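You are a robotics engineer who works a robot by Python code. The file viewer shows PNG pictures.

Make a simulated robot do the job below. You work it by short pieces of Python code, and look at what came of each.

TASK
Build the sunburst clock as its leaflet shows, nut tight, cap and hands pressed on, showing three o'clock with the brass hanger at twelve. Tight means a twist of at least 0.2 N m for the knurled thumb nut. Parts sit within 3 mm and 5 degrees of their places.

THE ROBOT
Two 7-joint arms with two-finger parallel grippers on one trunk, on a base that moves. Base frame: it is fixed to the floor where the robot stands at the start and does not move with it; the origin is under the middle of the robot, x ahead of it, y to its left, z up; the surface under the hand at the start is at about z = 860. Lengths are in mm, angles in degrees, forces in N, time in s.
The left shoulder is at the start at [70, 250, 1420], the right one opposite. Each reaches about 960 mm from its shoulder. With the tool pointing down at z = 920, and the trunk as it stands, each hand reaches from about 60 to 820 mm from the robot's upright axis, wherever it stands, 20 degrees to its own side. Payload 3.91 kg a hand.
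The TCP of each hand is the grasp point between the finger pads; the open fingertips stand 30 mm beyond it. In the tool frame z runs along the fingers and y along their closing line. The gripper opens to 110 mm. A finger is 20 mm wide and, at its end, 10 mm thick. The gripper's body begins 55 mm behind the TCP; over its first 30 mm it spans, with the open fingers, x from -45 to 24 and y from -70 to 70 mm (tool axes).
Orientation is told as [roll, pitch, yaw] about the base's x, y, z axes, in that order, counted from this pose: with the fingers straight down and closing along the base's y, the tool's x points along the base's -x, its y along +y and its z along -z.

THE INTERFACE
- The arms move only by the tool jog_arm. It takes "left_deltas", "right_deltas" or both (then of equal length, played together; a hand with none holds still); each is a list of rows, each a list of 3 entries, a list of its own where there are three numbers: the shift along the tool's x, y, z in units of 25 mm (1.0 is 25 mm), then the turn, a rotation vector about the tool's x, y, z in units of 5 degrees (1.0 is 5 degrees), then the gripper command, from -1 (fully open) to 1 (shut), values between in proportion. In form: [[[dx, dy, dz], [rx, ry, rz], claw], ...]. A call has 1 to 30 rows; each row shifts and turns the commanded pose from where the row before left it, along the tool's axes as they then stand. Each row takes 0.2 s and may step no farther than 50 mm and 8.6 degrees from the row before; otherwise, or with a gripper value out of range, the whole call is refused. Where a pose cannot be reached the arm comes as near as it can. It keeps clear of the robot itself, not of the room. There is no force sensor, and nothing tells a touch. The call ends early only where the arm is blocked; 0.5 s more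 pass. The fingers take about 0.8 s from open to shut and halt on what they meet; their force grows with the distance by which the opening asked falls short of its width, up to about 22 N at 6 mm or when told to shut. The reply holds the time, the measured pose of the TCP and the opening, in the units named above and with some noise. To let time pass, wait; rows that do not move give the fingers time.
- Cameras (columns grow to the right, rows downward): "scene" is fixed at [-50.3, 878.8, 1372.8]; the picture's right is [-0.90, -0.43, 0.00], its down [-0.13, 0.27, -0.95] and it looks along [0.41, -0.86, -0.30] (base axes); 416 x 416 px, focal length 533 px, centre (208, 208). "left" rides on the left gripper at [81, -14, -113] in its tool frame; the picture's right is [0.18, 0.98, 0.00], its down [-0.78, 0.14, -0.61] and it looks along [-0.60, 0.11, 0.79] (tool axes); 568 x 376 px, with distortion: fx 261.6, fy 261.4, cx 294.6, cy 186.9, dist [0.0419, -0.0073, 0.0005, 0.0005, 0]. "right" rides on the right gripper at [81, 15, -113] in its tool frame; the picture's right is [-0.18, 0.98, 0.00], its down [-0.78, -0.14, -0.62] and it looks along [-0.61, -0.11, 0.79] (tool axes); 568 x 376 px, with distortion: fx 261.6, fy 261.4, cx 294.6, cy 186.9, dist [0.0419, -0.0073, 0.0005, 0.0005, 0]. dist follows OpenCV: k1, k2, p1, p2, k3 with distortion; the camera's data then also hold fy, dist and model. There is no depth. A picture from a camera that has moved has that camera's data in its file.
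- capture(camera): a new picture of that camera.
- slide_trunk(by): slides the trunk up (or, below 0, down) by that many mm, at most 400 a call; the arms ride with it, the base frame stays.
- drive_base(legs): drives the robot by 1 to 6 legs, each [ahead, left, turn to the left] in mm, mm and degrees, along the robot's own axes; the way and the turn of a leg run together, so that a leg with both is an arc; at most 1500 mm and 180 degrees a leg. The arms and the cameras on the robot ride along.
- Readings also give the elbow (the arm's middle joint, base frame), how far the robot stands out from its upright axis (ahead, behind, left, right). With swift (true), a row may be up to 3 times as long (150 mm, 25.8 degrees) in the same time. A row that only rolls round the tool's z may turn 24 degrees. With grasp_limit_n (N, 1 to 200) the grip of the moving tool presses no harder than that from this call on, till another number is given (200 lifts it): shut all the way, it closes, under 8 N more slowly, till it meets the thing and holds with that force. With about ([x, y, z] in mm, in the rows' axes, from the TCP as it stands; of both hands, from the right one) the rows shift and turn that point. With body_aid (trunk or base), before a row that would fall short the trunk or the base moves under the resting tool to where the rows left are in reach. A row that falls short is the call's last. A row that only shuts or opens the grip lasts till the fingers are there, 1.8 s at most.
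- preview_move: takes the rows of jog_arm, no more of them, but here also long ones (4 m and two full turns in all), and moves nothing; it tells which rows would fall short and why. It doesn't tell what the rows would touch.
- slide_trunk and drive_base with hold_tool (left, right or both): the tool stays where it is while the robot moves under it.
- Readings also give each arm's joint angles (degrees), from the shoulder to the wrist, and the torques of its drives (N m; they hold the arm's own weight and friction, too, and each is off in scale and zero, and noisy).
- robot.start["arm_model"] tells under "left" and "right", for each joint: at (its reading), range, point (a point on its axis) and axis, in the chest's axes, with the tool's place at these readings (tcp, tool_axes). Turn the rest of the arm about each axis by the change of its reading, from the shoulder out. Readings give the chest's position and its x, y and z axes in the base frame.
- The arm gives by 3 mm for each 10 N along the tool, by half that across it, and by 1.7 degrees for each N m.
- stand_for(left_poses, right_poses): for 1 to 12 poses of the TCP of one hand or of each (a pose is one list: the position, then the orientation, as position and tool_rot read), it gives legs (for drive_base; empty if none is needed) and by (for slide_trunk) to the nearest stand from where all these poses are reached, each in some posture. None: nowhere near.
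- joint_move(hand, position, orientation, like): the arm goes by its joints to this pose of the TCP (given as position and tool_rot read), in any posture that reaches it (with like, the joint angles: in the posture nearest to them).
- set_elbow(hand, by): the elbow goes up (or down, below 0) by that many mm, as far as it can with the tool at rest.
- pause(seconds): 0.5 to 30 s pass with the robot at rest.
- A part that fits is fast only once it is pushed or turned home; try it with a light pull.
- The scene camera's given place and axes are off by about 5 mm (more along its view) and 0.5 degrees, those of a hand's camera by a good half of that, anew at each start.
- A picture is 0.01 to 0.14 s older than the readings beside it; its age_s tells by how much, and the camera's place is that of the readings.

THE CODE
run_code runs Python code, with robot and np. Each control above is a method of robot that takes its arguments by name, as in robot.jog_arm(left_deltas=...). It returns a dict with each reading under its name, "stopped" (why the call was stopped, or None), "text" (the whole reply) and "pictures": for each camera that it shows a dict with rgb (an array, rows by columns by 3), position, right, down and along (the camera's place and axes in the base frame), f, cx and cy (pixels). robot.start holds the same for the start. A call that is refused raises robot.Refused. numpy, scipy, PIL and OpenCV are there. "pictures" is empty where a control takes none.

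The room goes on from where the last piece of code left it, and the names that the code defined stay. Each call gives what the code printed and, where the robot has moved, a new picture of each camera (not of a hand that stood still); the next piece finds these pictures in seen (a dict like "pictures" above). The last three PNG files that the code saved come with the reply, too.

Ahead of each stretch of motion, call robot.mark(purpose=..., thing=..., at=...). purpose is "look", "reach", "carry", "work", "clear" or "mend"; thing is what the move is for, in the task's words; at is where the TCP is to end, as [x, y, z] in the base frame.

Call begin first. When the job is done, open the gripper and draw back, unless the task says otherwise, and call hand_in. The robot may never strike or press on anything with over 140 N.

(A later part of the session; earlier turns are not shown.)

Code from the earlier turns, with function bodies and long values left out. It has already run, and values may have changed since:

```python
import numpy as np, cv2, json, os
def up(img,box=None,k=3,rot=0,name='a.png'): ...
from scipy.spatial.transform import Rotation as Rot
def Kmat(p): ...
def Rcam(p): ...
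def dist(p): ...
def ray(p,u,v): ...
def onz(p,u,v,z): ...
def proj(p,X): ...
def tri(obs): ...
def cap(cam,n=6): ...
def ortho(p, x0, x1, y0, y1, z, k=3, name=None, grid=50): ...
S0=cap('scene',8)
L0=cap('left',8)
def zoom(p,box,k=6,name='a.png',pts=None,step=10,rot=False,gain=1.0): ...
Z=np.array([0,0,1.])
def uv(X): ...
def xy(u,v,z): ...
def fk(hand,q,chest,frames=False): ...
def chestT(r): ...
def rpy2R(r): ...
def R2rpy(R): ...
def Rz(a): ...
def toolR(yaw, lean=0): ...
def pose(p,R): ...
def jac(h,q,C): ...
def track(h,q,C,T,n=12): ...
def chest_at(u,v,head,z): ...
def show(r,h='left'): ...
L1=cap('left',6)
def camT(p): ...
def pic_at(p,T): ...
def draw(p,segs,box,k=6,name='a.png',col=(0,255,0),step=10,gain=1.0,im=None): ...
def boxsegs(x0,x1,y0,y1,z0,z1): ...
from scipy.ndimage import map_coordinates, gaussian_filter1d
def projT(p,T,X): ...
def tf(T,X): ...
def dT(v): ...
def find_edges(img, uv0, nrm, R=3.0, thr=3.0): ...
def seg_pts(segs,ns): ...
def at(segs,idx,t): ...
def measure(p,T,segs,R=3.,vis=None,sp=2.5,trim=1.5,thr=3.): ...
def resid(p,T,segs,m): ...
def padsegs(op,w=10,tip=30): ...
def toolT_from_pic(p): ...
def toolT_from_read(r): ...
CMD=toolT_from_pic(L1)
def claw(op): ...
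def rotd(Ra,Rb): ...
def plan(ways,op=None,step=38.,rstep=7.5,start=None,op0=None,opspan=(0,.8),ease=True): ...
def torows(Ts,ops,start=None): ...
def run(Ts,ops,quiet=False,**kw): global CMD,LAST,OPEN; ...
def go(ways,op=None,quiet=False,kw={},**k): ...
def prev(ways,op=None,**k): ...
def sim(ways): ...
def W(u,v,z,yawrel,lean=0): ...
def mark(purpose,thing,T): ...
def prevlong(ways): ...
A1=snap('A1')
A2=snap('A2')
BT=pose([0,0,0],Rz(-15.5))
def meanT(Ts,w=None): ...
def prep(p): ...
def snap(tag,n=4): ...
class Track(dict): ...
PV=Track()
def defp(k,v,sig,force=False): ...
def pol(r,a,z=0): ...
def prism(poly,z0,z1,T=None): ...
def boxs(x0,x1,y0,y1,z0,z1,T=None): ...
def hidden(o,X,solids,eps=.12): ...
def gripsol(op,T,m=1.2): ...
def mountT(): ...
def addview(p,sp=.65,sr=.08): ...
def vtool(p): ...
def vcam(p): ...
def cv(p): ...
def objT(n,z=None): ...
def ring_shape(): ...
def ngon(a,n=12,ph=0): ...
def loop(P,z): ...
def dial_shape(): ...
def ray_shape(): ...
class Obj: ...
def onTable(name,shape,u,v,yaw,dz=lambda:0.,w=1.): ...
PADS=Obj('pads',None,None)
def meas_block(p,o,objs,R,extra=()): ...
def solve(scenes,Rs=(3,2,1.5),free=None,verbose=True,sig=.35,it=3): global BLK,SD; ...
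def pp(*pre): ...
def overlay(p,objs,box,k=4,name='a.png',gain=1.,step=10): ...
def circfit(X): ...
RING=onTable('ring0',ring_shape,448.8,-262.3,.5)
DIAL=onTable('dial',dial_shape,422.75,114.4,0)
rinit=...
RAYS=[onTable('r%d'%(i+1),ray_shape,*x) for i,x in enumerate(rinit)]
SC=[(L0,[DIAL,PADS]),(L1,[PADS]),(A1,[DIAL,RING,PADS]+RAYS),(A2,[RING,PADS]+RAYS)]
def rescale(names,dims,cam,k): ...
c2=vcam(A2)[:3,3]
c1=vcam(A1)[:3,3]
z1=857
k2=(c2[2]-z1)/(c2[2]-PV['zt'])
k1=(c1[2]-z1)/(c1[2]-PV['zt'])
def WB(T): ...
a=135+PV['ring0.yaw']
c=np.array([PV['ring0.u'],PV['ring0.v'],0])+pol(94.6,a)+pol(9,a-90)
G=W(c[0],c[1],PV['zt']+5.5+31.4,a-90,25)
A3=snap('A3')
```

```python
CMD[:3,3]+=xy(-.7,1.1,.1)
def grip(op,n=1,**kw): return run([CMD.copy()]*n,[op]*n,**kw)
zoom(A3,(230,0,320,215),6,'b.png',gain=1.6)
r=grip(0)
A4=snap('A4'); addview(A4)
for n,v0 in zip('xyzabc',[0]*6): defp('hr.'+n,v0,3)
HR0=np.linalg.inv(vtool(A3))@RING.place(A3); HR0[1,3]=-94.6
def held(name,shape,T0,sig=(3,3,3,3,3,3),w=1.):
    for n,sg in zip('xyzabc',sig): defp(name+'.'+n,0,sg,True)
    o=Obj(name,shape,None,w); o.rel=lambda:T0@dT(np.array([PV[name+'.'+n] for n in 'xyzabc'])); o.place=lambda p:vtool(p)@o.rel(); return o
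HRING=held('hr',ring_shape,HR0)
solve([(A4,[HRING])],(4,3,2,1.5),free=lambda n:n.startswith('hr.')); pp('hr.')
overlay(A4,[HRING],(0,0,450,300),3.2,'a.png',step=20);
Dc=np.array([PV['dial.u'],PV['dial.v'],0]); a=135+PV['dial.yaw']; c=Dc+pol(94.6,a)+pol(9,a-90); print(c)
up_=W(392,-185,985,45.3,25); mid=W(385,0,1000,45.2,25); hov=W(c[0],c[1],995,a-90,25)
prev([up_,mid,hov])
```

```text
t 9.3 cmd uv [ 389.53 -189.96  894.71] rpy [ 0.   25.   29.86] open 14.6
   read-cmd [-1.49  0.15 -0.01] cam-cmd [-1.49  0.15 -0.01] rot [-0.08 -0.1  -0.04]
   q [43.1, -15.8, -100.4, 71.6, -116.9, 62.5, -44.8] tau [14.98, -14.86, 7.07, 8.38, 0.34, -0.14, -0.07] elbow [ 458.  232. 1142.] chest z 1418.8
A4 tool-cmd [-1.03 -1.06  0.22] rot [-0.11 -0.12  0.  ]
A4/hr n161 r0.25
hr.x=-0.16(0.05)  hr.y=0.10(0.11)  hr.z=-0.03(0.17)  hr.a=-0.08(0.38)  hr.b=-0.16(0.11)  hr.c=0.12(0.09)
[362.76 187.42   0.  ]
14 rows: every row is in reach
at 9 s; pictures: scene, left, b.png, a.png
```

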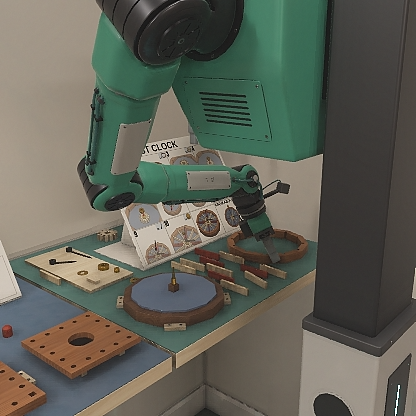

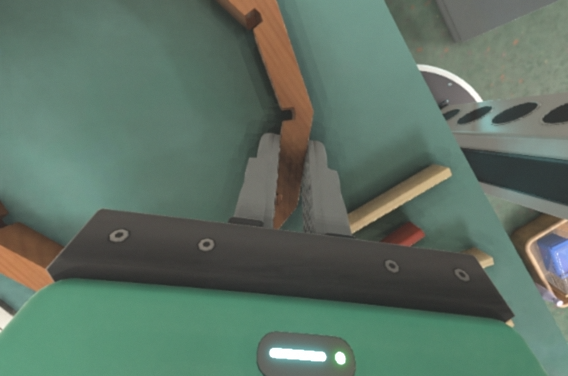

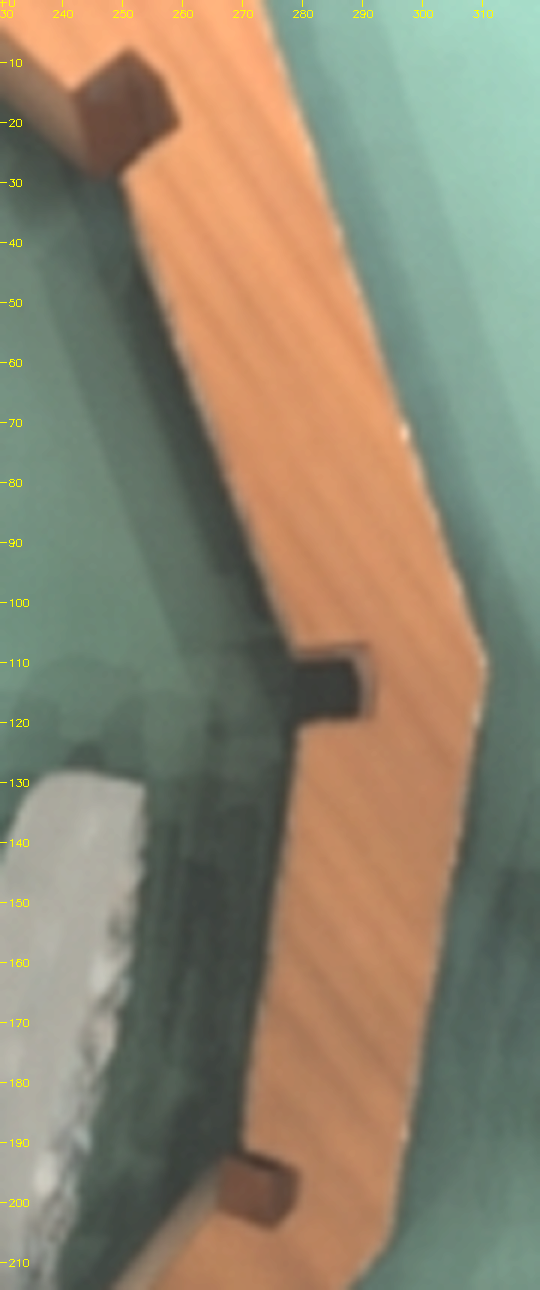

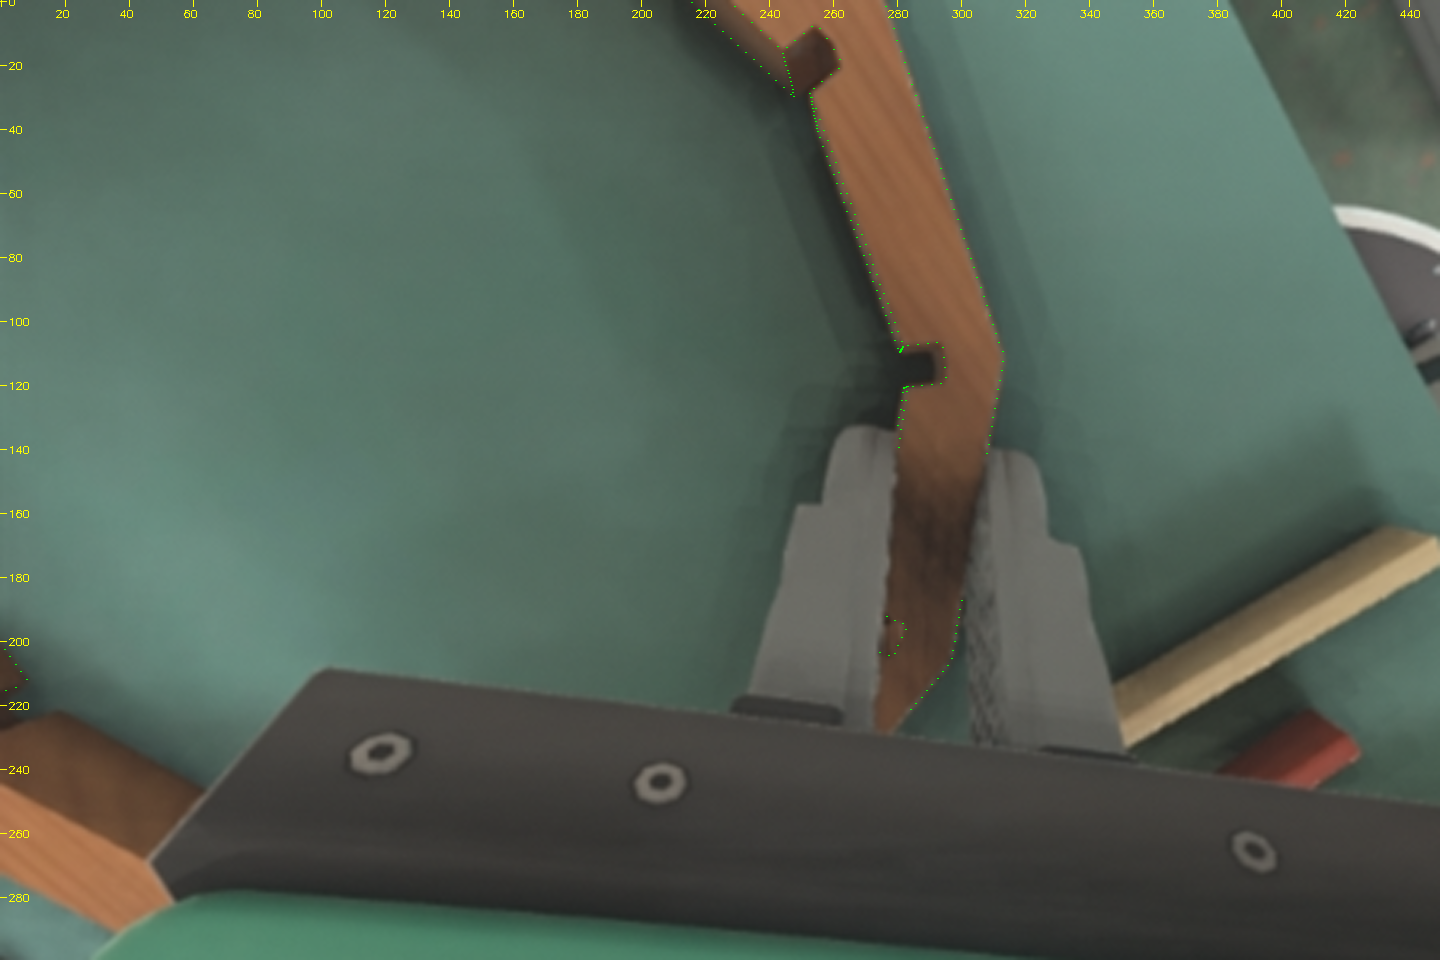

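```python
pc=pic_at(A4,mountT())
for px in [(100,208),(46,268),(473,251),(515,314)]: print(onz(pc,*px,-57),onz(pc,*px,-70))
mark('carry','ring',W(c[0],c[1],915,a-90,25))
go([W(390,-189,925,45.3,25),W(392,-165,990,45.3,25)],step=30)
A5=snap('A5'); addview(A5)
solve([(A5,[HRING])],(5,3,2,1.5),free=lambda n:n.startswith('hr.')); pp('hr.')
overlay(A5,[HRING],(0,0,450,300),3.2,'a.png',step=20);
```

```text
[ 25.18 -51.92 -57.  ] [ 39.18 -41.48 -70.  ]
[ -3.67 -73.71 -57.  ] [ 17.91 -57.54 -70.  ]
[ 26.59  49.95 -57.  ] [ 40.22  33.65 -70.  ]
[ -3.3   85.25 -57.  ] [ 18.18  59.67 -70.  ]
t 10.7 cmd uv [ 392. -165.  990.] rpy [ 0.  25.  29.8] open 14.6
   read-cmd [-0.86 -0.08  0.8 ] cam-cmd [-0.86 -0.08  0.8 ] rot [-0.22 -0.2  -0.18]
   q [50.3, -11.6, -96.3, 88.0, -114.7, 70.6, -35.5] tau [16.15, -11.74, 8.93, 7.14, 0.49, -0.28, -0.2] elbow [ 499.  262. 1168.] chest z 1418.8
A5 tool-cmd [-1.04 -0.25  0.84] rot [-0.15 -0.18 -0.22]
A5/hr n190 r0.36
hr.x=-0.12(0.05)  hr.y=-0.28(0.11)  hr.z=-0.25(0.14)  hr.a=-0.33(0.36)  hr.b=-0.15(0.10)  hr.c=-0.01(0.10)
at 11 s; pictures: scene, left, a.png
```

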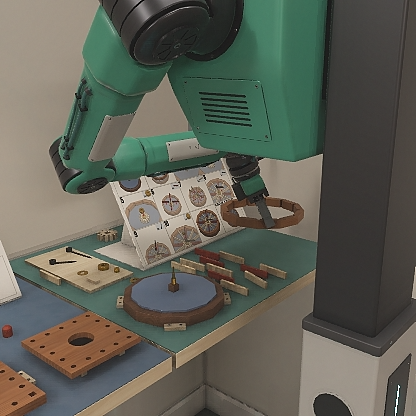

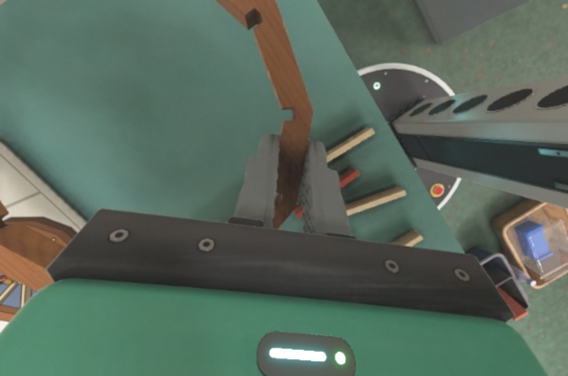

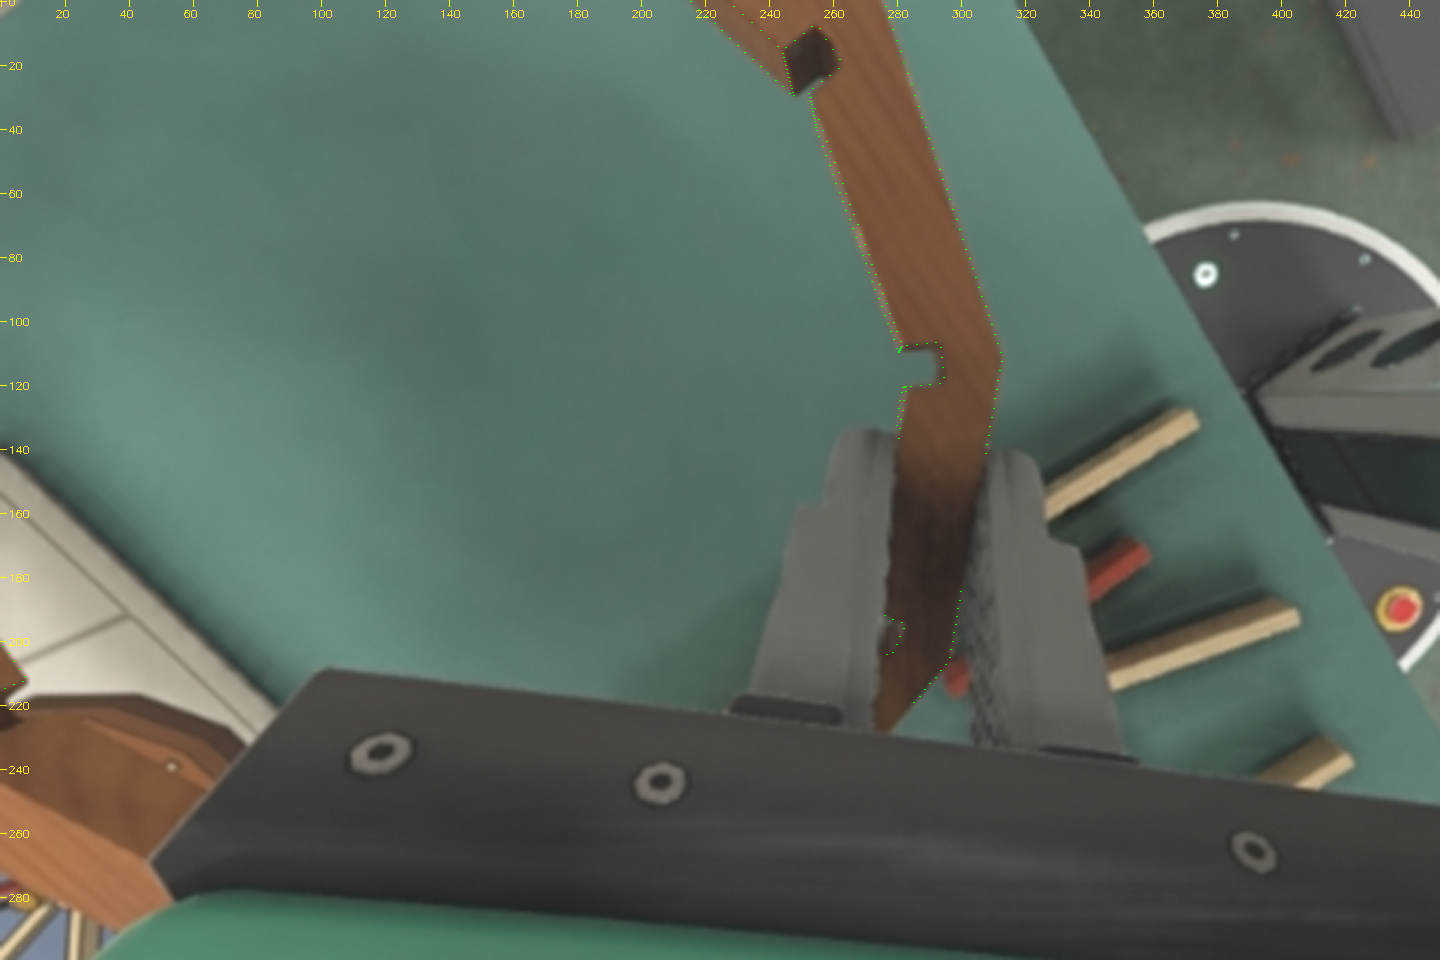

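```python
def gripsol(op,T,m=1.2):
    h=op/2; S=[boxs(-45,25,-52,52,-100,-57+m,T)]
    for g in (-1,1): S+=[boxs(-10-m,10+m,g*(h-m*.6),g*(h+10+m),-60,30+m,T),boxs(-10-m,10+m,g*(h-m*.6),g*(h+17+m),-60,8,T),boxs(-15,17,g*(h-3),g*(h+22),-70,-44,T)]
    return S
BARM=np.zeros((376,568),np.uint8); cv2.fillPoly(BARM,[np.array([(98,204),(476,247),(520,314),(568,372),(568,376),(0,376),(0,312),(42,276),(42,266)],np.int32)],1)
def meas_block(p,o,objs,R,extra=()):
    T=vcam(p); sol=[x for q in objs for x in q.solids(p)]+list(extra)
    if o is PADS: sol=[]
    else: sol+=gripsol(p['open'],vtool(p))
    def vis(X,u):
        ui=np.clip(u,[0,0],[567,375]).astype(int)
        return ~hidden(T[:3,3],X,sol)&(BARM[ui[:,1],ui[:,0]]==0)
    return measure(p,T,o.segs(p),R,vis=vis,thr=4.)
go([W(380,60,1003,45.1,25),W(c[0],c[1]-8,995,a-90,25),W(c[0],c[1],960,a-90,25)],step=36)
A6=snap('A6'); addview(A6)
solve([(A6,[HRING,DIAL])],(5,3,2,1.5),free=lambda n:n.startswith('hr.') or n.startswith('A6')); pp('hr.','A6')
overlay(A6,[HRING,DIAL],(0,0,450,300),3.2,'a.png',step=20);
```

```text
t 14.1 cmd uv [362.76 187.42 960.  ] rpy [ 0.   25.   29.44] open 14.6
   read-cmd [-0.21 -0.95 -0.4 ] cam-cmd [-0.21 -0.95 -0.4 ] rot [-0.23 -0.2  -0.15]
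   q [49.1, 40.7, -103.9, 128.0, -122.7, 62.0, -44.8] tau [13.3, 3.98, 5.88, 8.82, 0.42, -0.25, -0.11] elbow [ 442.  604. 1210.] chest z 1418.7
A6 tool-cmd [ 0.37 -1.4  -1.23] rot [-0.2  -0.12 -0.17]
A6/hr n248 r0.30  A6/dial n242 r0.16
hr.x=-0.05(0.04)  hr.y=-0.06(0.06)  hr.z=-0.40(0.13)  hr.a=-0.46(0.22)  hr.b=-0.17(0.08)  hr.c=0.17(0.04)  A6.x=-0.17(0.20)  A6.y=-0.35(0.16)  A6.z=-0.50(0.24)  A6.a=0.02(0.07)  A6.b=0.01(0.07)  A6.c=0.01(0.07)
at 14 s; pictures: scene, left, a.png
```

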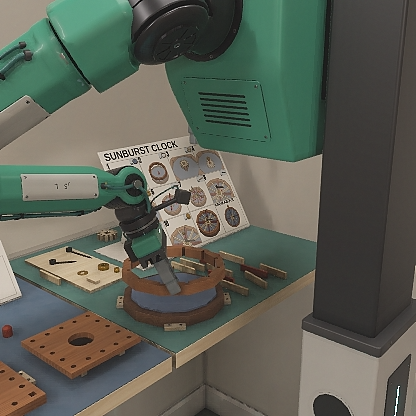

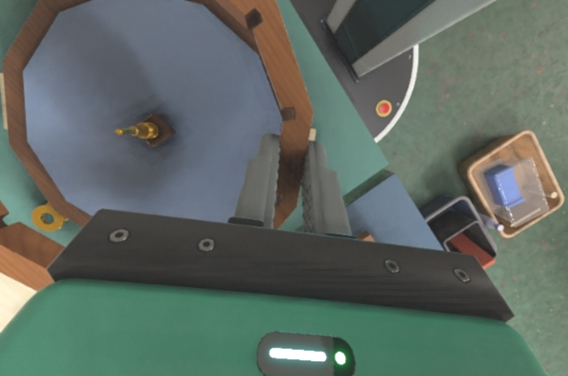

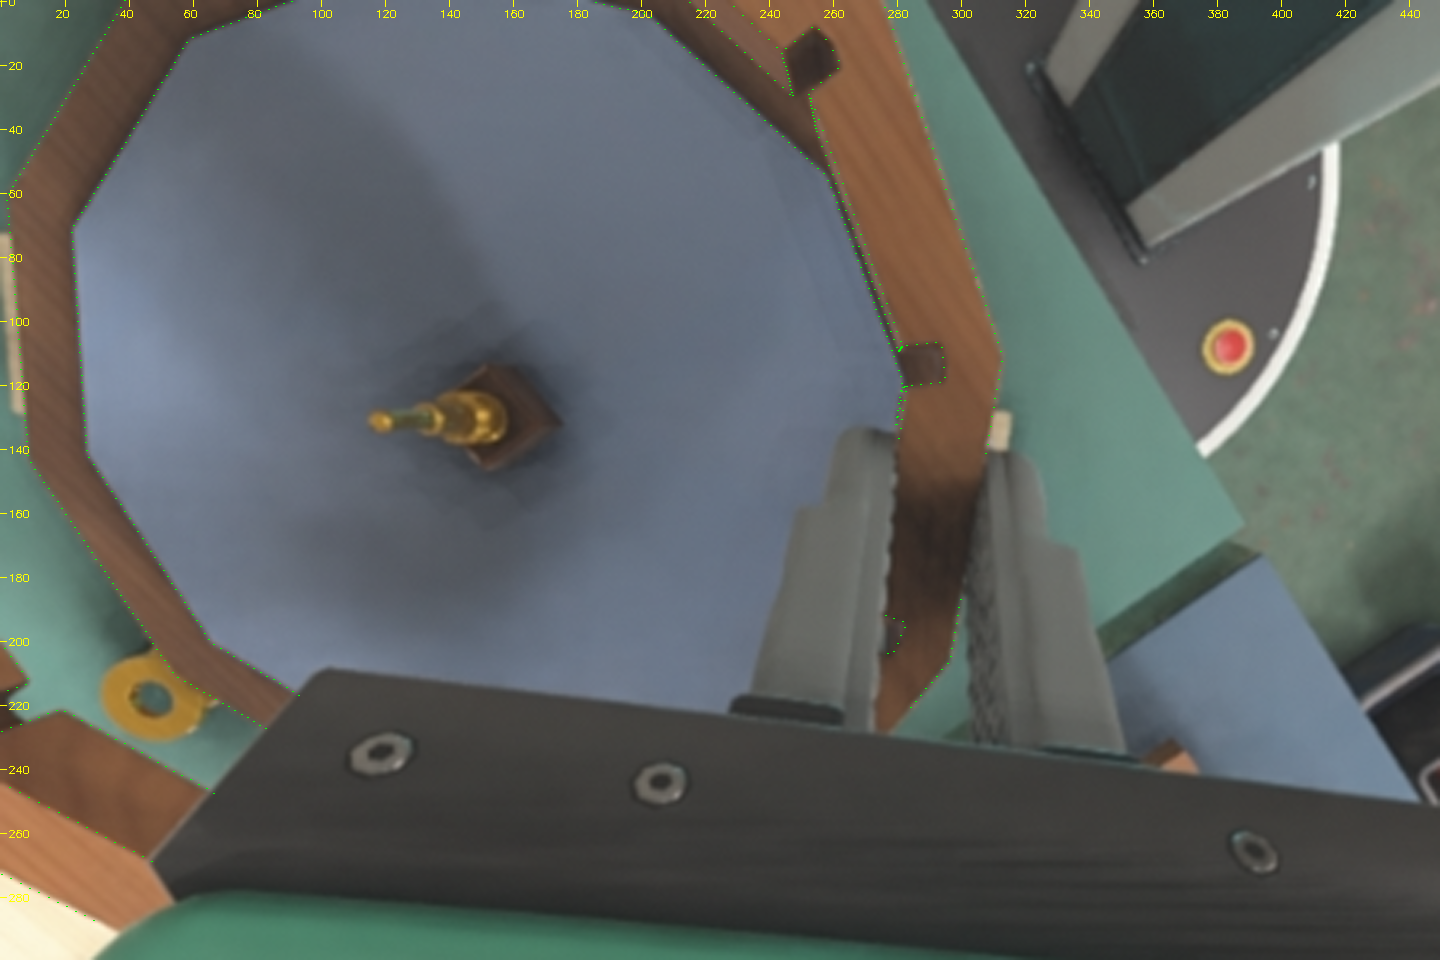

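```python
GAMMA=1.0
_fe=find_edges
def find_edges(img,uv0,nrm,R=3.0,thr=3.0):
    ss=np.arange(-R-1.5,R+1.51,.25); tng=np.stack([-nrm[:,1],nrm[:,0]],1); prof=0
    f=(255*(img/255.)**GAMMA).astype(np.float32)
    for o in (-1,0,1):
        P=uv0[:,None,:]+ss[None,:,None]*nrm[:,None,:]+o*tng[:,None,:]*.8
        prof=prof+cv2.remap(f,P[...,0].astype(np.float32),P[...,1].astype(np.float32),cv2.INTER_CUBIC,borderMode=cv2.BORDER_REPLICATE)/3
    lev=np.clip(prof.mean((1,2))/255,.004,1)**(1-1/GAMMA)*GAMMA
    g=np.linalg.norm(gaussian_filter1d(prof,2.0,axis=1,order=1,mode='nearest'),axis=2)*4/lev[:,None]
    loc=(g[:,1:-1]>=g[:,:-2])&(g[:,1:-1]>=g[:,2:])&(abs(ss[1:-1])<=R)[None]
    sc=np.where(loc,g[:,1:-1]*np.exp(-.5*(ss[1:-1]/(R*.8))**2)[None],0); i=sc.argmax(1)+1; n=np.arange(len(i))
    a,b,c=g[n,i-1],g[n,i],g[n,i+1]; off=ss[i]+.25*np.clip(.5*(a-c)/(a-2*b+c-1e-9),-1,1)
    ok=(sc.max(1)>0)&(b>thr)
    return uv0+off[:,None]*nrm,ok,b
SC=[(L0,[DIAL,PADS]),(L1,[PADS]),(A1,[DIAL,RING,PADS]+RAYS),(A2,[RING,PADS]+RAYS),(A3,[RING,PADS,RAYS[10]]),(A6,[HRING,DIAL])]
for GAMMA in (1.0,1.6,2.2):
    solve(SC,(2,1.5),verbose=False); e=np.concatenate([resid(p,vcam(p),o.segs(p),m) for p,o,m,_ in BLK])
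    print('gamma',GAMMA,len(e),np.median(abs(e)),np.mean(np.minimum(abs(e),1))); pp('m','zt','ring.','dial','ray','padw')
```

```text
gamma 1.0 3307 0.1557813279600998 0.24208736815423668
mx=0.29(0.16)  my=0.41(0.19)  mz=-0.06(0.12)  ma=0.15(0.07)  mb=-0.12(0.06)  mc=-0.02(0.04)  zt=857.55(0.73)  ring.ao=102.25(0.31)  ring.ai=86.93(0.26)  ring.h=20.33(0.11)  ring.sw=6.63(0.05)  ring.rs=95.73(0.30)  ray.L=75.08(0.23)  ray.t=5.95(0.08)  ray.h=15.19(0.23)  dial.ab=102.19(0.31)  dial.ad=86.40(0.25)  dial.hb=19.98(1.17)  dial.hd=5.22(0.20)  padw=9.63(0.05)  dial.u=422.88(0.39)  dial.v=114.08(0.44)  dial.yaw=0.03(0.16)
gamma 1.6 3304 0.14576609132973062 0.23673550073967967
mx=0.31(0.16)  my=0.34(0.19)  mz=-0.05(0.12)  ma=0.14(0.07)  mb=-0.12(0.06)  mc=0.01(0.04)  zt=857.62(0.74)  ring.ao=102.11(0.31)  ring.ai=86.90(0.27)  ring.h=20.37(0.11)  ring.sw=6.76(0.05)  ring.rs=95.69(0.30)  ray.L=74.85(0.23)  ray.t=5.74(0.08)  ray.h=15.17(0.23)  dial.ab=102.19(0.31)  dial.ad=86.36(0.25)  dial.hb=19.86(1.17)  dial.hd=5.13(0.20)  padw=9.66(0.05)  dial.u=422.84(0.39)  dial.v=114.13(0.44)  dial.yaw=0.01(0.16)
gamma 2.2 3296 0.146756134352694 0.24202260367767522
mx=0.36(0.16)  my=0.28(0.19)  mz=-0.04(0.12)  ma=0.13(0.07)  mb=-0.13(0.06)  mc=0.04(0.04)  zt=857.63(0.74)  ring.ao=102.00(0.31)  ring.ai=86.89(0.27)  ring.h=20.43(0.11)  ring.sw=6.88(0.05)  ring.rs=95.66(0.30)  ray.L=74.61(0.23)  ray.t=5.52(0.08)  ray.h=15.16(0.23)  dial.ab=102.15(0.31)  dial.ad=86.29(0.26)  dial.hb=19.90(1.18)  dial.hd=5.05(0.20)  padw=9.71(0.05)  dial.u=422.82(0.39)  dial.v=114.18(0.44)  dial.yaw=-0.02(0.16)
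at 14 s; pictures: none, as the robot has not moved
```

```python
GAMMA=1.8; solve(SC,(1.5,),verbose=False)
def dialT(z=0,yaw=0): return pose([PV['dial.u'],PV['dial.v'],PV['zt']+PV['dial.hb']+z],Rz(PV['dial.yaw']+yaw))
def err(T,D):
    E=np.linalg.inv(D)@T; return np.r_[E[:3,3],np.degrees(Rot.from_matrix(E[:3,:3]).as_rotvec())]
def cmd_for(p,o,D):
    """command that brings held object o to pose D (bench), from view p taken at command p['cmd']"""
    return p['cmd']@np.linalg.inv(vtool(p))@D@np.linalg.inv(o.rel())
print(err(HRING.place(A6),dialT()))
T=cmd_for(A6,HRING,dialT(9)); go([T],step=22)
A7=snap('A7'); addview(A7)
solve([(A7,[HRING,DIAL])],(3,2,1.5),free=lambda n:n.startswith('hr.') or n.startswith('A7')); pp('hr.','A7')
print(err(HRING.place(A7),dialT()))
overlay(A7,[HRING,DIAL],(0,0,450,300),3.2,'a.png',step=20);
```

```text
[ 0.44 -1.32 43.55  0.04 -0.02 -0.04]
t 15.1 cmd uv [362.34 188.57 925.42] rpy [-0.01 25.04 29.48] open 14.6
   read-cmd [-0.07 -0.31  0.38] cam-cmd [-0.07 -0.31  0.38] rot [-0.16  0.06 -0.11]
   q [46.6, 40.0, -104.9, 123.5, -124.4, 59.1, -47.3] tau [12.42, 3.95, 5.18, 9.0, 0.4, -0.36, -0.12] elbow [ 434.  607. 1197.] chest z 1418.7
A7 tool-cmd [ 0.06 -0.66  0.11] rot [-0.14 -0.06 -0.07]
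A7/hr n231 r0.29  A7/dial n90 r0.27
hr.x=-0.37(0.04)  hr.y=-0.07(0.05)  hr.z=-0.27(0.12)  hr.a=-0.30(0.21)  hr.b=-0.18(0.08)  hr.c=0.06(0.04)  A7.x=-0.90(0.27)  A7.y=-1.22(0.13)  A7.z=0.76(0.23)  A7.a=-0.00(0.08)  A7.b=-0.01(0.08)  A7.c=0.00(0.07)
[ 0.62 -0.25  9.31 -0.23 -0.07 -0.03]
at 15 s; pictures: scene, left, a.png
```

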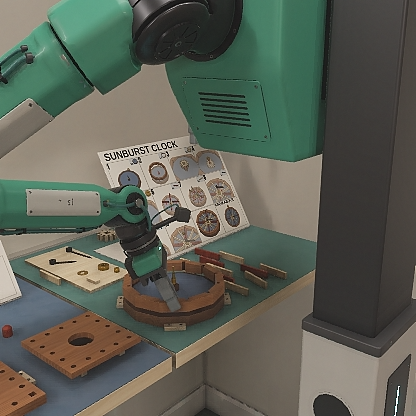

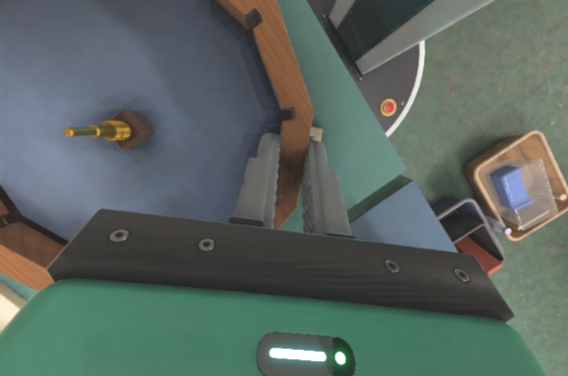

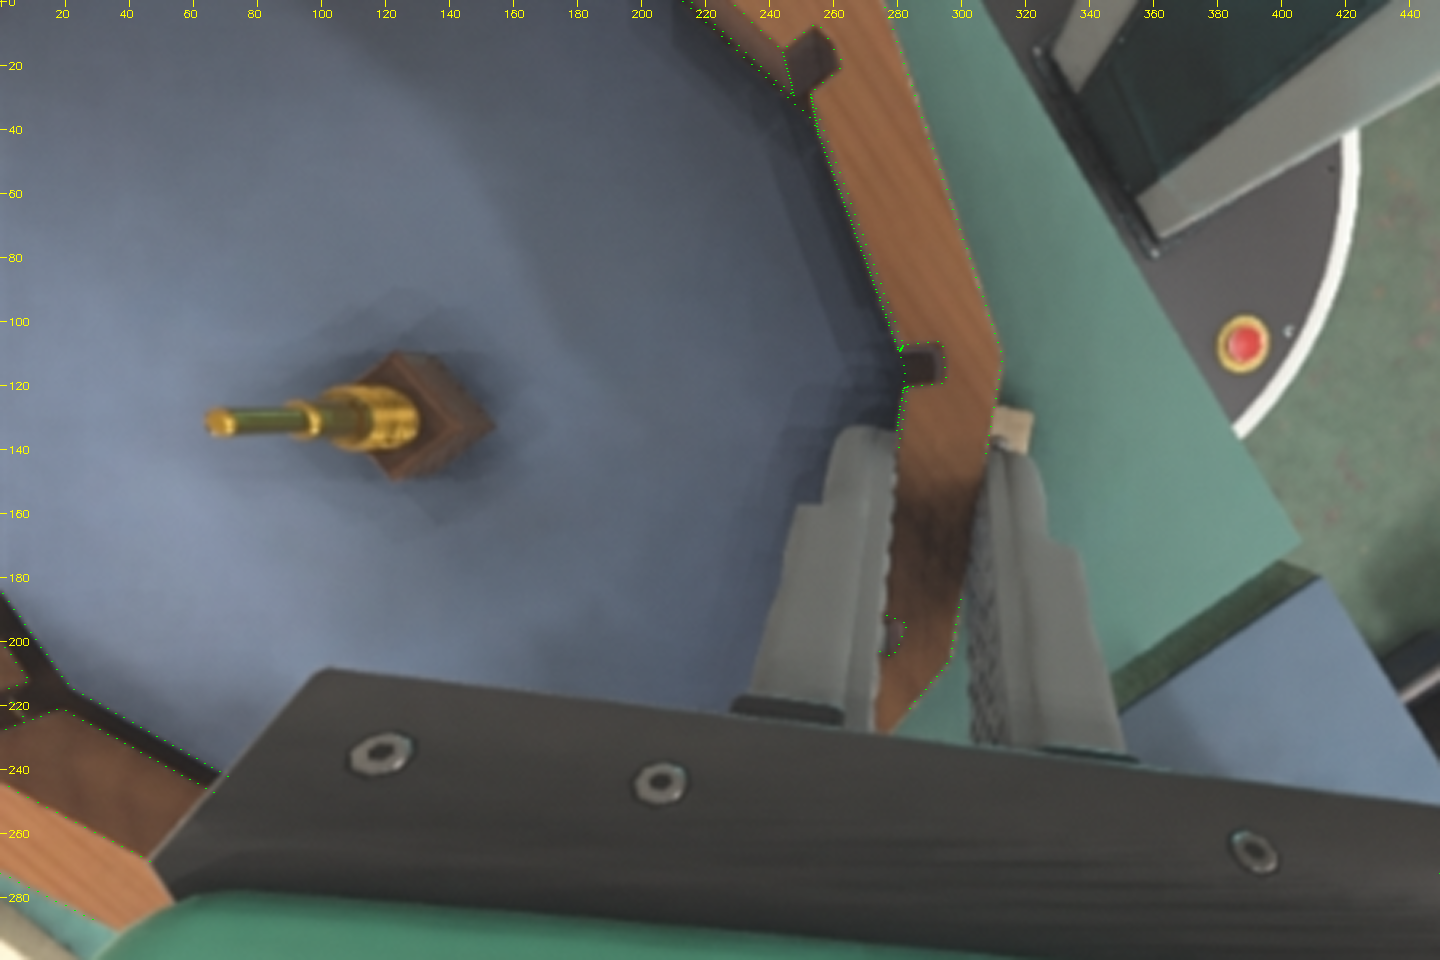

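```python
zoom(A7,(55,100,165,160),12,'a.png',gain=1.5); zoom(A6,(105,105,185,155),14,'b.png',gain=1.5); zoom(S0,(160,260,188,296),24,'c.png',gain=1.3,step=5)
ax=np.array([PV['dial.u'],PV['dial.v']])
def onaxis(p,u,v,ax=ax):
    q=cv(p); d=ray(q,u,v); o=q['position']; t=(ax-o[:2])@d[:2]/(d[:2]@d[:2]); return o+d*t
print(onaxis(A7,68,131.5),onaxis(A6,118.5,131.3),tri([(cv(A7),68,131.5),(cv(A6),118.5,131.3)]))
print([onz(cv(A7),*x,883)[:2]-ax for x in [(154,133),(124,149)]])
```

```text
[423.03 114.45 936.01] [422.82 114.14 935.89] (array([422.76, 114.4 , 936.28]), [array([-0.09, -0.48]), array([0.05, 0.36])])
[array([-7.01,  7.99]), array([13.64,  5.06])]
at 15 s; pictures: a.png, b.png, c.png
```

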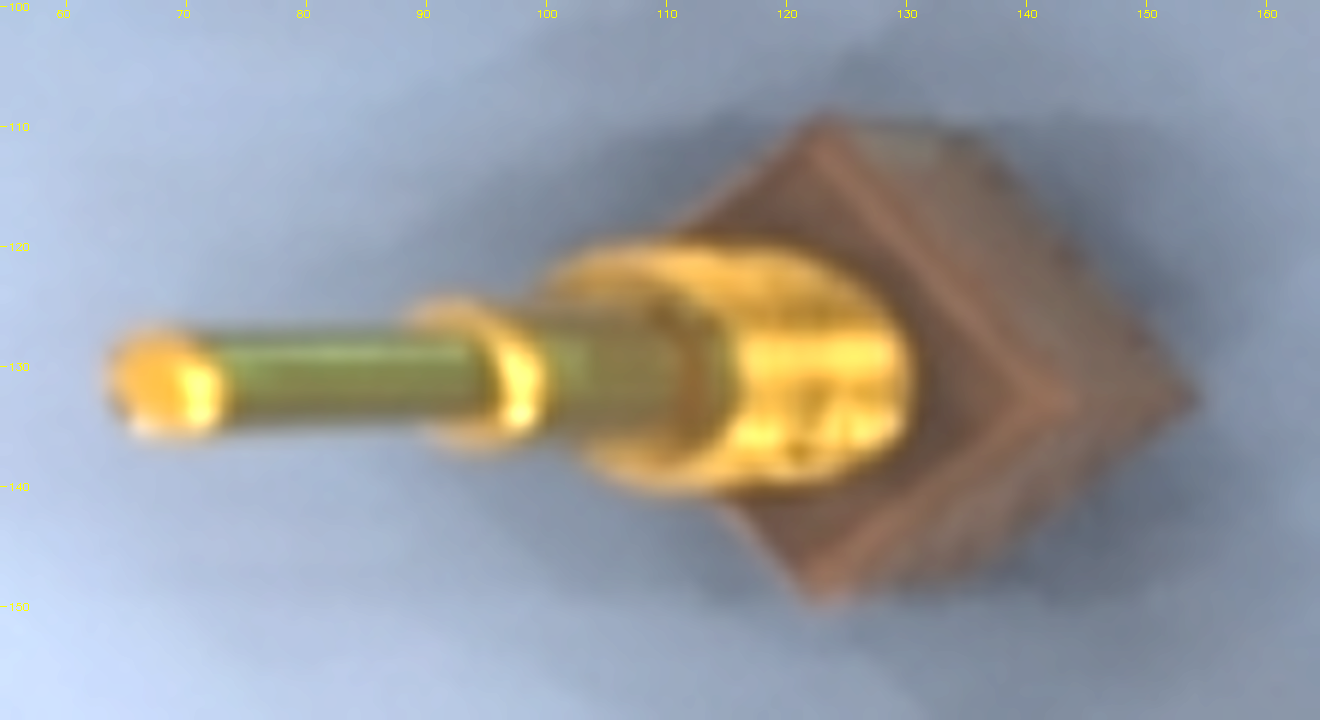

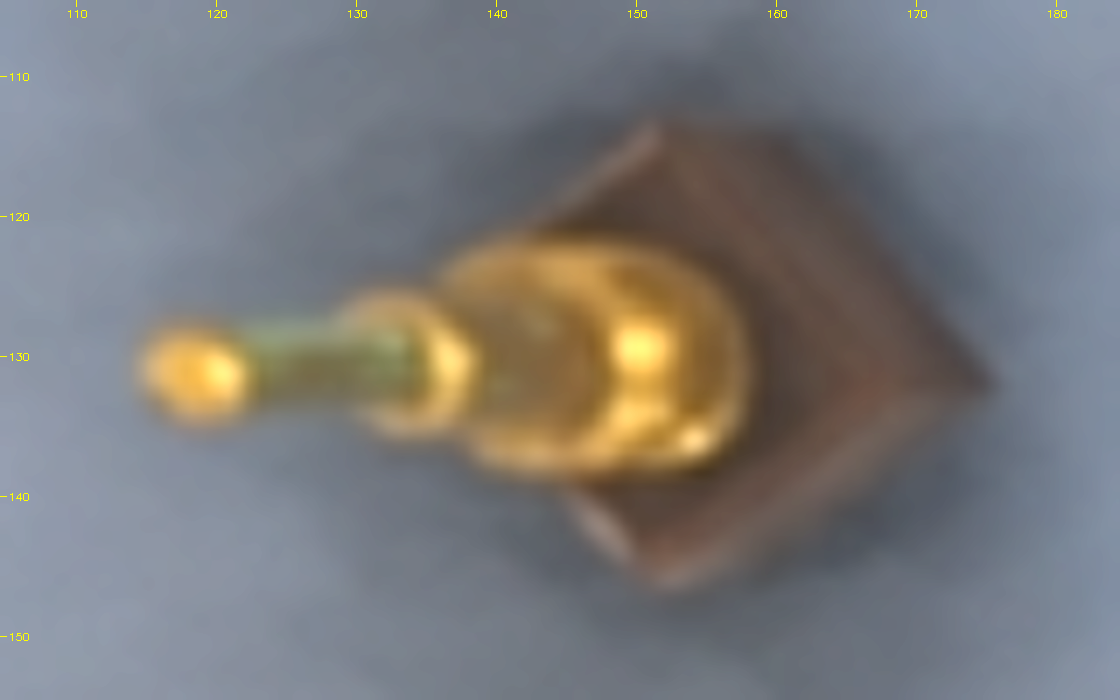

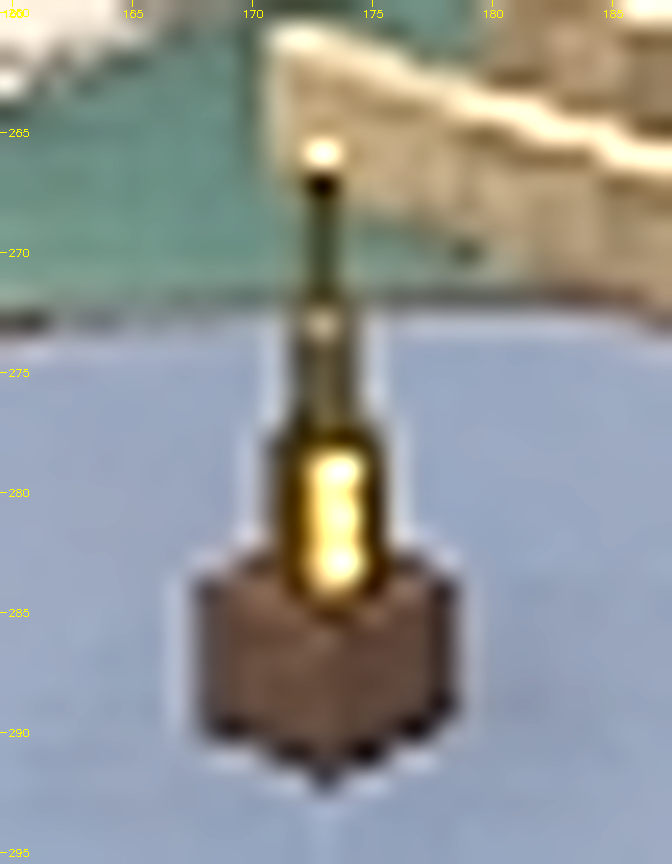

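```python
for k,v,sg in [('post.s',15.5,2),('post.h',14,2),('post.r1',5,.5),('post.h1',27,2),('post.r2',3,.5),('post.h2',38,2),('post.r3',2,.5),('post.h3',53.5,2)]: defp(k,v,sg)
def circ(r,z,n=12,ph=0): 
    # tangent pieces of a circle
    P=[pol(r*(1+1/np.cos(np.pi/n))/2*1.005,ph+360*k/n) for k in range(n)]; return loop(P,z)
def silh(r,z0,z1,cam):
    d=np.hypot(cam[0],cam[1]); a=np.degrees(np.arctan2(cam[1],cam[0])); b=np.degrees(np.arccos(min(r/max(d,1e-6),1)))
    return [(pol(r,a+g*b,z0),pol(r,a+g*b,z1)) for g in(-1,1)]
class VObj(Obj):
    def segs(s,p):
        T=s.place(p); cam=tf(np.linalg.inv(T),vcam(p)[:3,3]); return tf(T,s.shape(cam)[0])
    def solids(s,p): T=s.place(p); return [prism(P,a,b,T) for P,a,b in s.shape(np.array([100,0,100.]))[1]]
def cylsol(r,z0,z1,n=12): return ([pol(r,360*k/n) for k in range(n)],z0,z1)
def post_shape(cam):
    g=lambda k:PV['post.'+k]; sq=ngon(g('s')/2,4,45); S=loop(sq,0)+[(a,a+Z*(g('h')-1)) for a in sq]+loop(sq,g('h')-.7); So=[(sq,0,g('h')-.7)]; z=g('h')
    for r,h in ((g('r1'),g('h1')),(g('r2'),g('h2')),(g('r3'),g('h3'))):
        S+=silh(r,z,h,cam)+circ(r,h-.3,10 if r>4 else 6); So.append(cylsol(r,z,h-.3)); z=h
    S+=circ(g('r1'),g('h'),10)
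    return np.array(S),So
POST=VObj('post',post_shape,lambda p:dialT(PV['dial.hd']))
def dial_shape():
    ab,ad,hb,hd=[PV['dial.'+k] for k in('ab','ad','hb','hd')]
    return np.array(loop(ngon(ab),hb)+loop(ngon(ad),hb+hd)+loop(ngon(ab),0)),[(ngon(ab),0,hb),(ngon(ad),hb,hb+hd)]
SC[-1]=(A6,[HRING,DIAL,POST]); SC.append((A7,[HRING,DIAL,POST]))
solve(SC,(2.5,1.5),verbose=False); pp('m','zt','ring.','dial','post','hr','A6','A7')
print(err(HRING.place(A6),dialT()),err(HRING.place(A7),dialT()))
overlay(A7,[POST],(55,100,165,160),12,'a.png',gain=1.5); overlay(A7,[HRING,DIAL],(0,170,100,300),8,'b.png',gain=1.8); overlay(A7,[HRING,DIAL],(190,0,320,150),8,'c.png',gain=1.8);
```

```text
mx=0.27(0.15)  my=0.35(0.15)  mz=-0.06(0.12)  ma=0.14(0.05)  mb=-0.10(0.05)  mc=0.01(0.04)  zt=857.68(0.71)  ring.ao=102.06(0.30)  ring.ai=86.88(0.26)  ring.h=20.41(0.10)  ring.sw=6.79(0.05)  ring.rs=95.68(0.29)  dial.ab=102.31(0.26)  dial.ad=86.43(0.22)  dial.hb=19.75(1.05)  dial.hd=5.28(0.18)  dial.u=422.57(0.33)  dial.v=114.35(0.34)  dial.yaw=0.08(0.14)  hr.x=-0.31(0.23)  hr.y=-0.06(0.16)  hr.z=-0.26(0.51)  hr.a=-0.25(0.18)  hr.b=-0.14(0.08)  hr.c=0.06(0.05)  A6.x=-0.08(0.37)  A6.y=0.45(0.41)  A6.z=-0.64(0.40)  A6.a=-0.01(0.06)  A6.b=0.06(0.06)  A6.c=-0.01(0.07)  A7.x=-0.35(0.37)  A7.y=-0.85(0.41)  A7.z=0.65(0.41)  A7.a=0.03(0.07)  A7.b=-0.04(0.06)  A7.c=0.02(0.07)  post.s=15.83(0.11)  post.h=14.13(0.28)  post.r1=5.01(0.05)  post.h1=27.29(0.32)  post.r2=2.75(0.06)  post.h2=38.50(0.31)  post.r3=1.73(0.04)  post.h3=53.84(0.29)
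[ 0.37 -1.18 44.07 -0.08  0.03 -0.08] [ 0.38 -0.53  9.79 -0.19 -0.08 -0.12]
at 15 s; pictures: a.png, b.png, c.png
```

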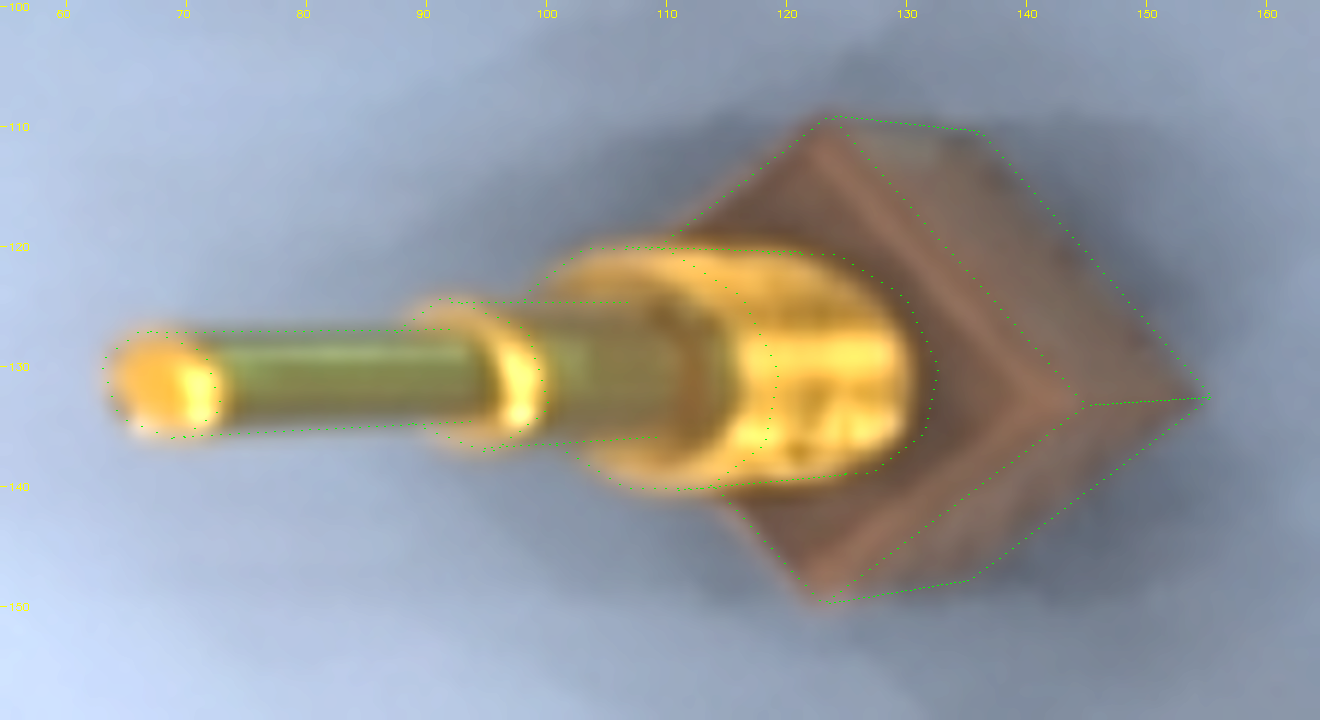

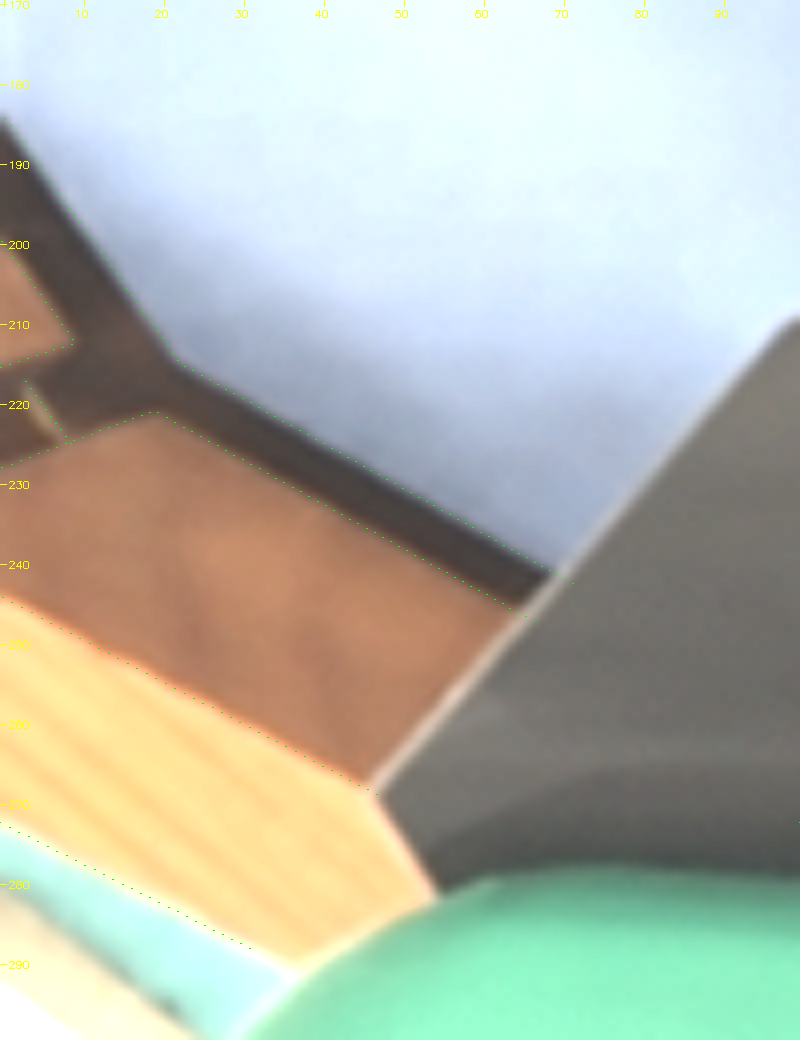

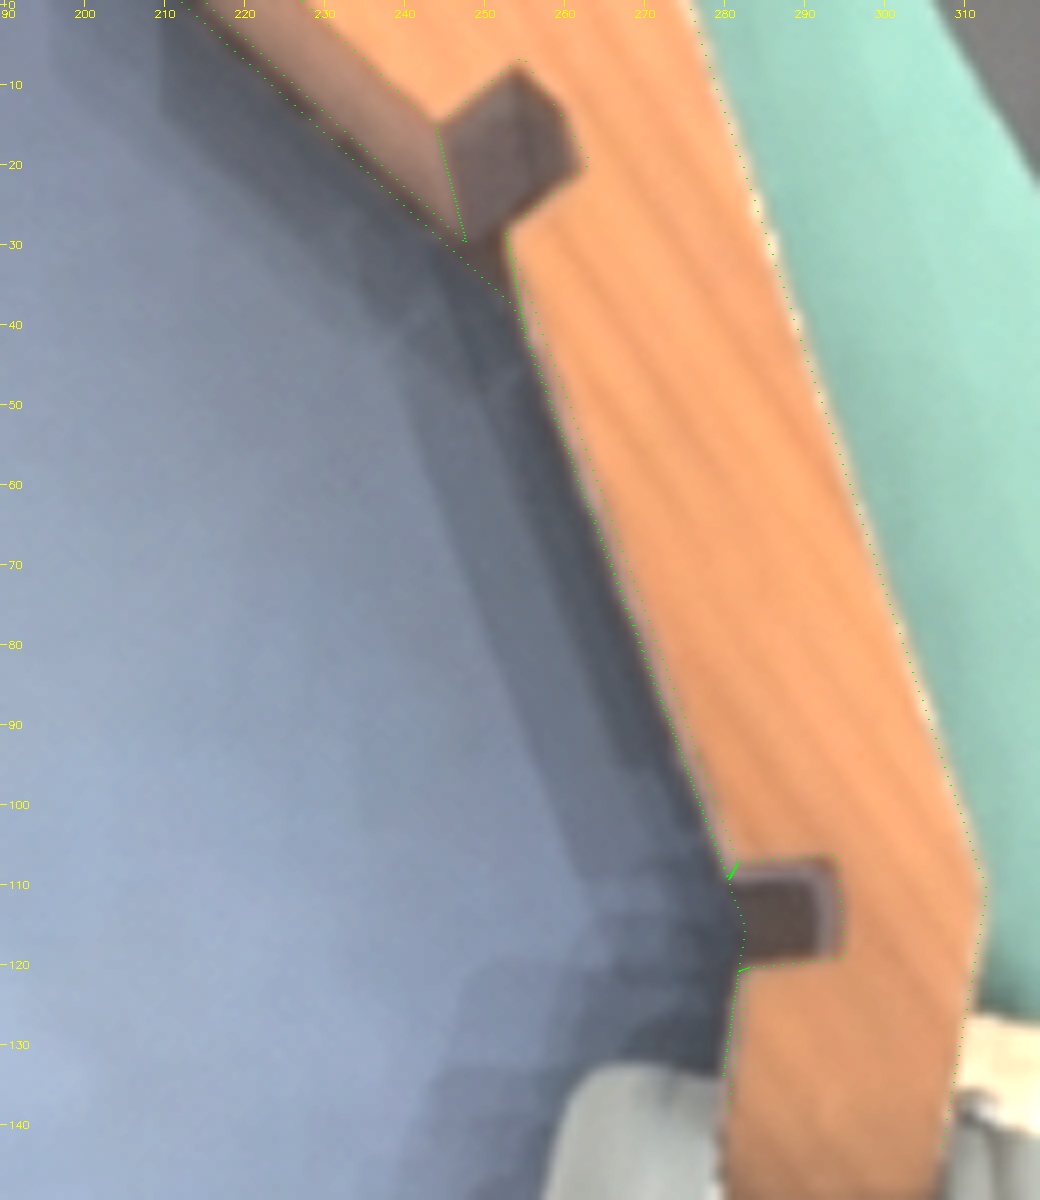

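```python
T=cmd_for(A7,HRING,dialT(6.5)); run([T,T],[0,0])
A8=snap('A8'); addview(A8)
solve([(A8,[HRING,DIAL,POST])],(3,2,1.5),free=lambda n:n.startswith('hr.') or n.startswith('A8')); pp('hr.','A8')
print(err(HRING.place(A8),dialT()))
```

```text
t 15.8 cmd uv [361.86 188.83 922.45] rpy [ 0.2  24.97 29.69] open 14.6
   read-cmd [ 0.15 -1.17 -0.05] cam-cmd [ 0.15 -1.17 -0.05] rot [-0.04  0.03  0.08]
   q [46.3, 40.0, -105.1, 123.2, -124.7, 58.9, -47.5] tau [13.55, 4.13, 5.86, 9.01, 0.51, -0.31, -0.22] elbow [ 432.  597. 1194.] chest z 1418.7
A8 tool-cmd [ 0.26 -1.23 -0.34] rot [-0.01 -0.02  0.1 ]
A8/hr n229 r0.59  A8/dial n80 r0.55  A8/post n116 r0.69
hr.x=-0.38(0.04)  hr.y=0.13(0.06)  hr.z=-0.68(0.12)  hr.a=0.69(0.22)  hr.b=0.04(0.08)  hr.c=0.00(0.04)  A8.x=-1.05(0.14)  A8.y=-0.64(0.08)  A8.z=1.67(0.14)  A8.a=0.06(0.06)  A8.b=-0.13(0.06)  A8.c=0.02(0.07)
[ 0.14 -0.25  4.77  0.81 -0.   -0.13]
at 16 s; pictures: scene, left
```

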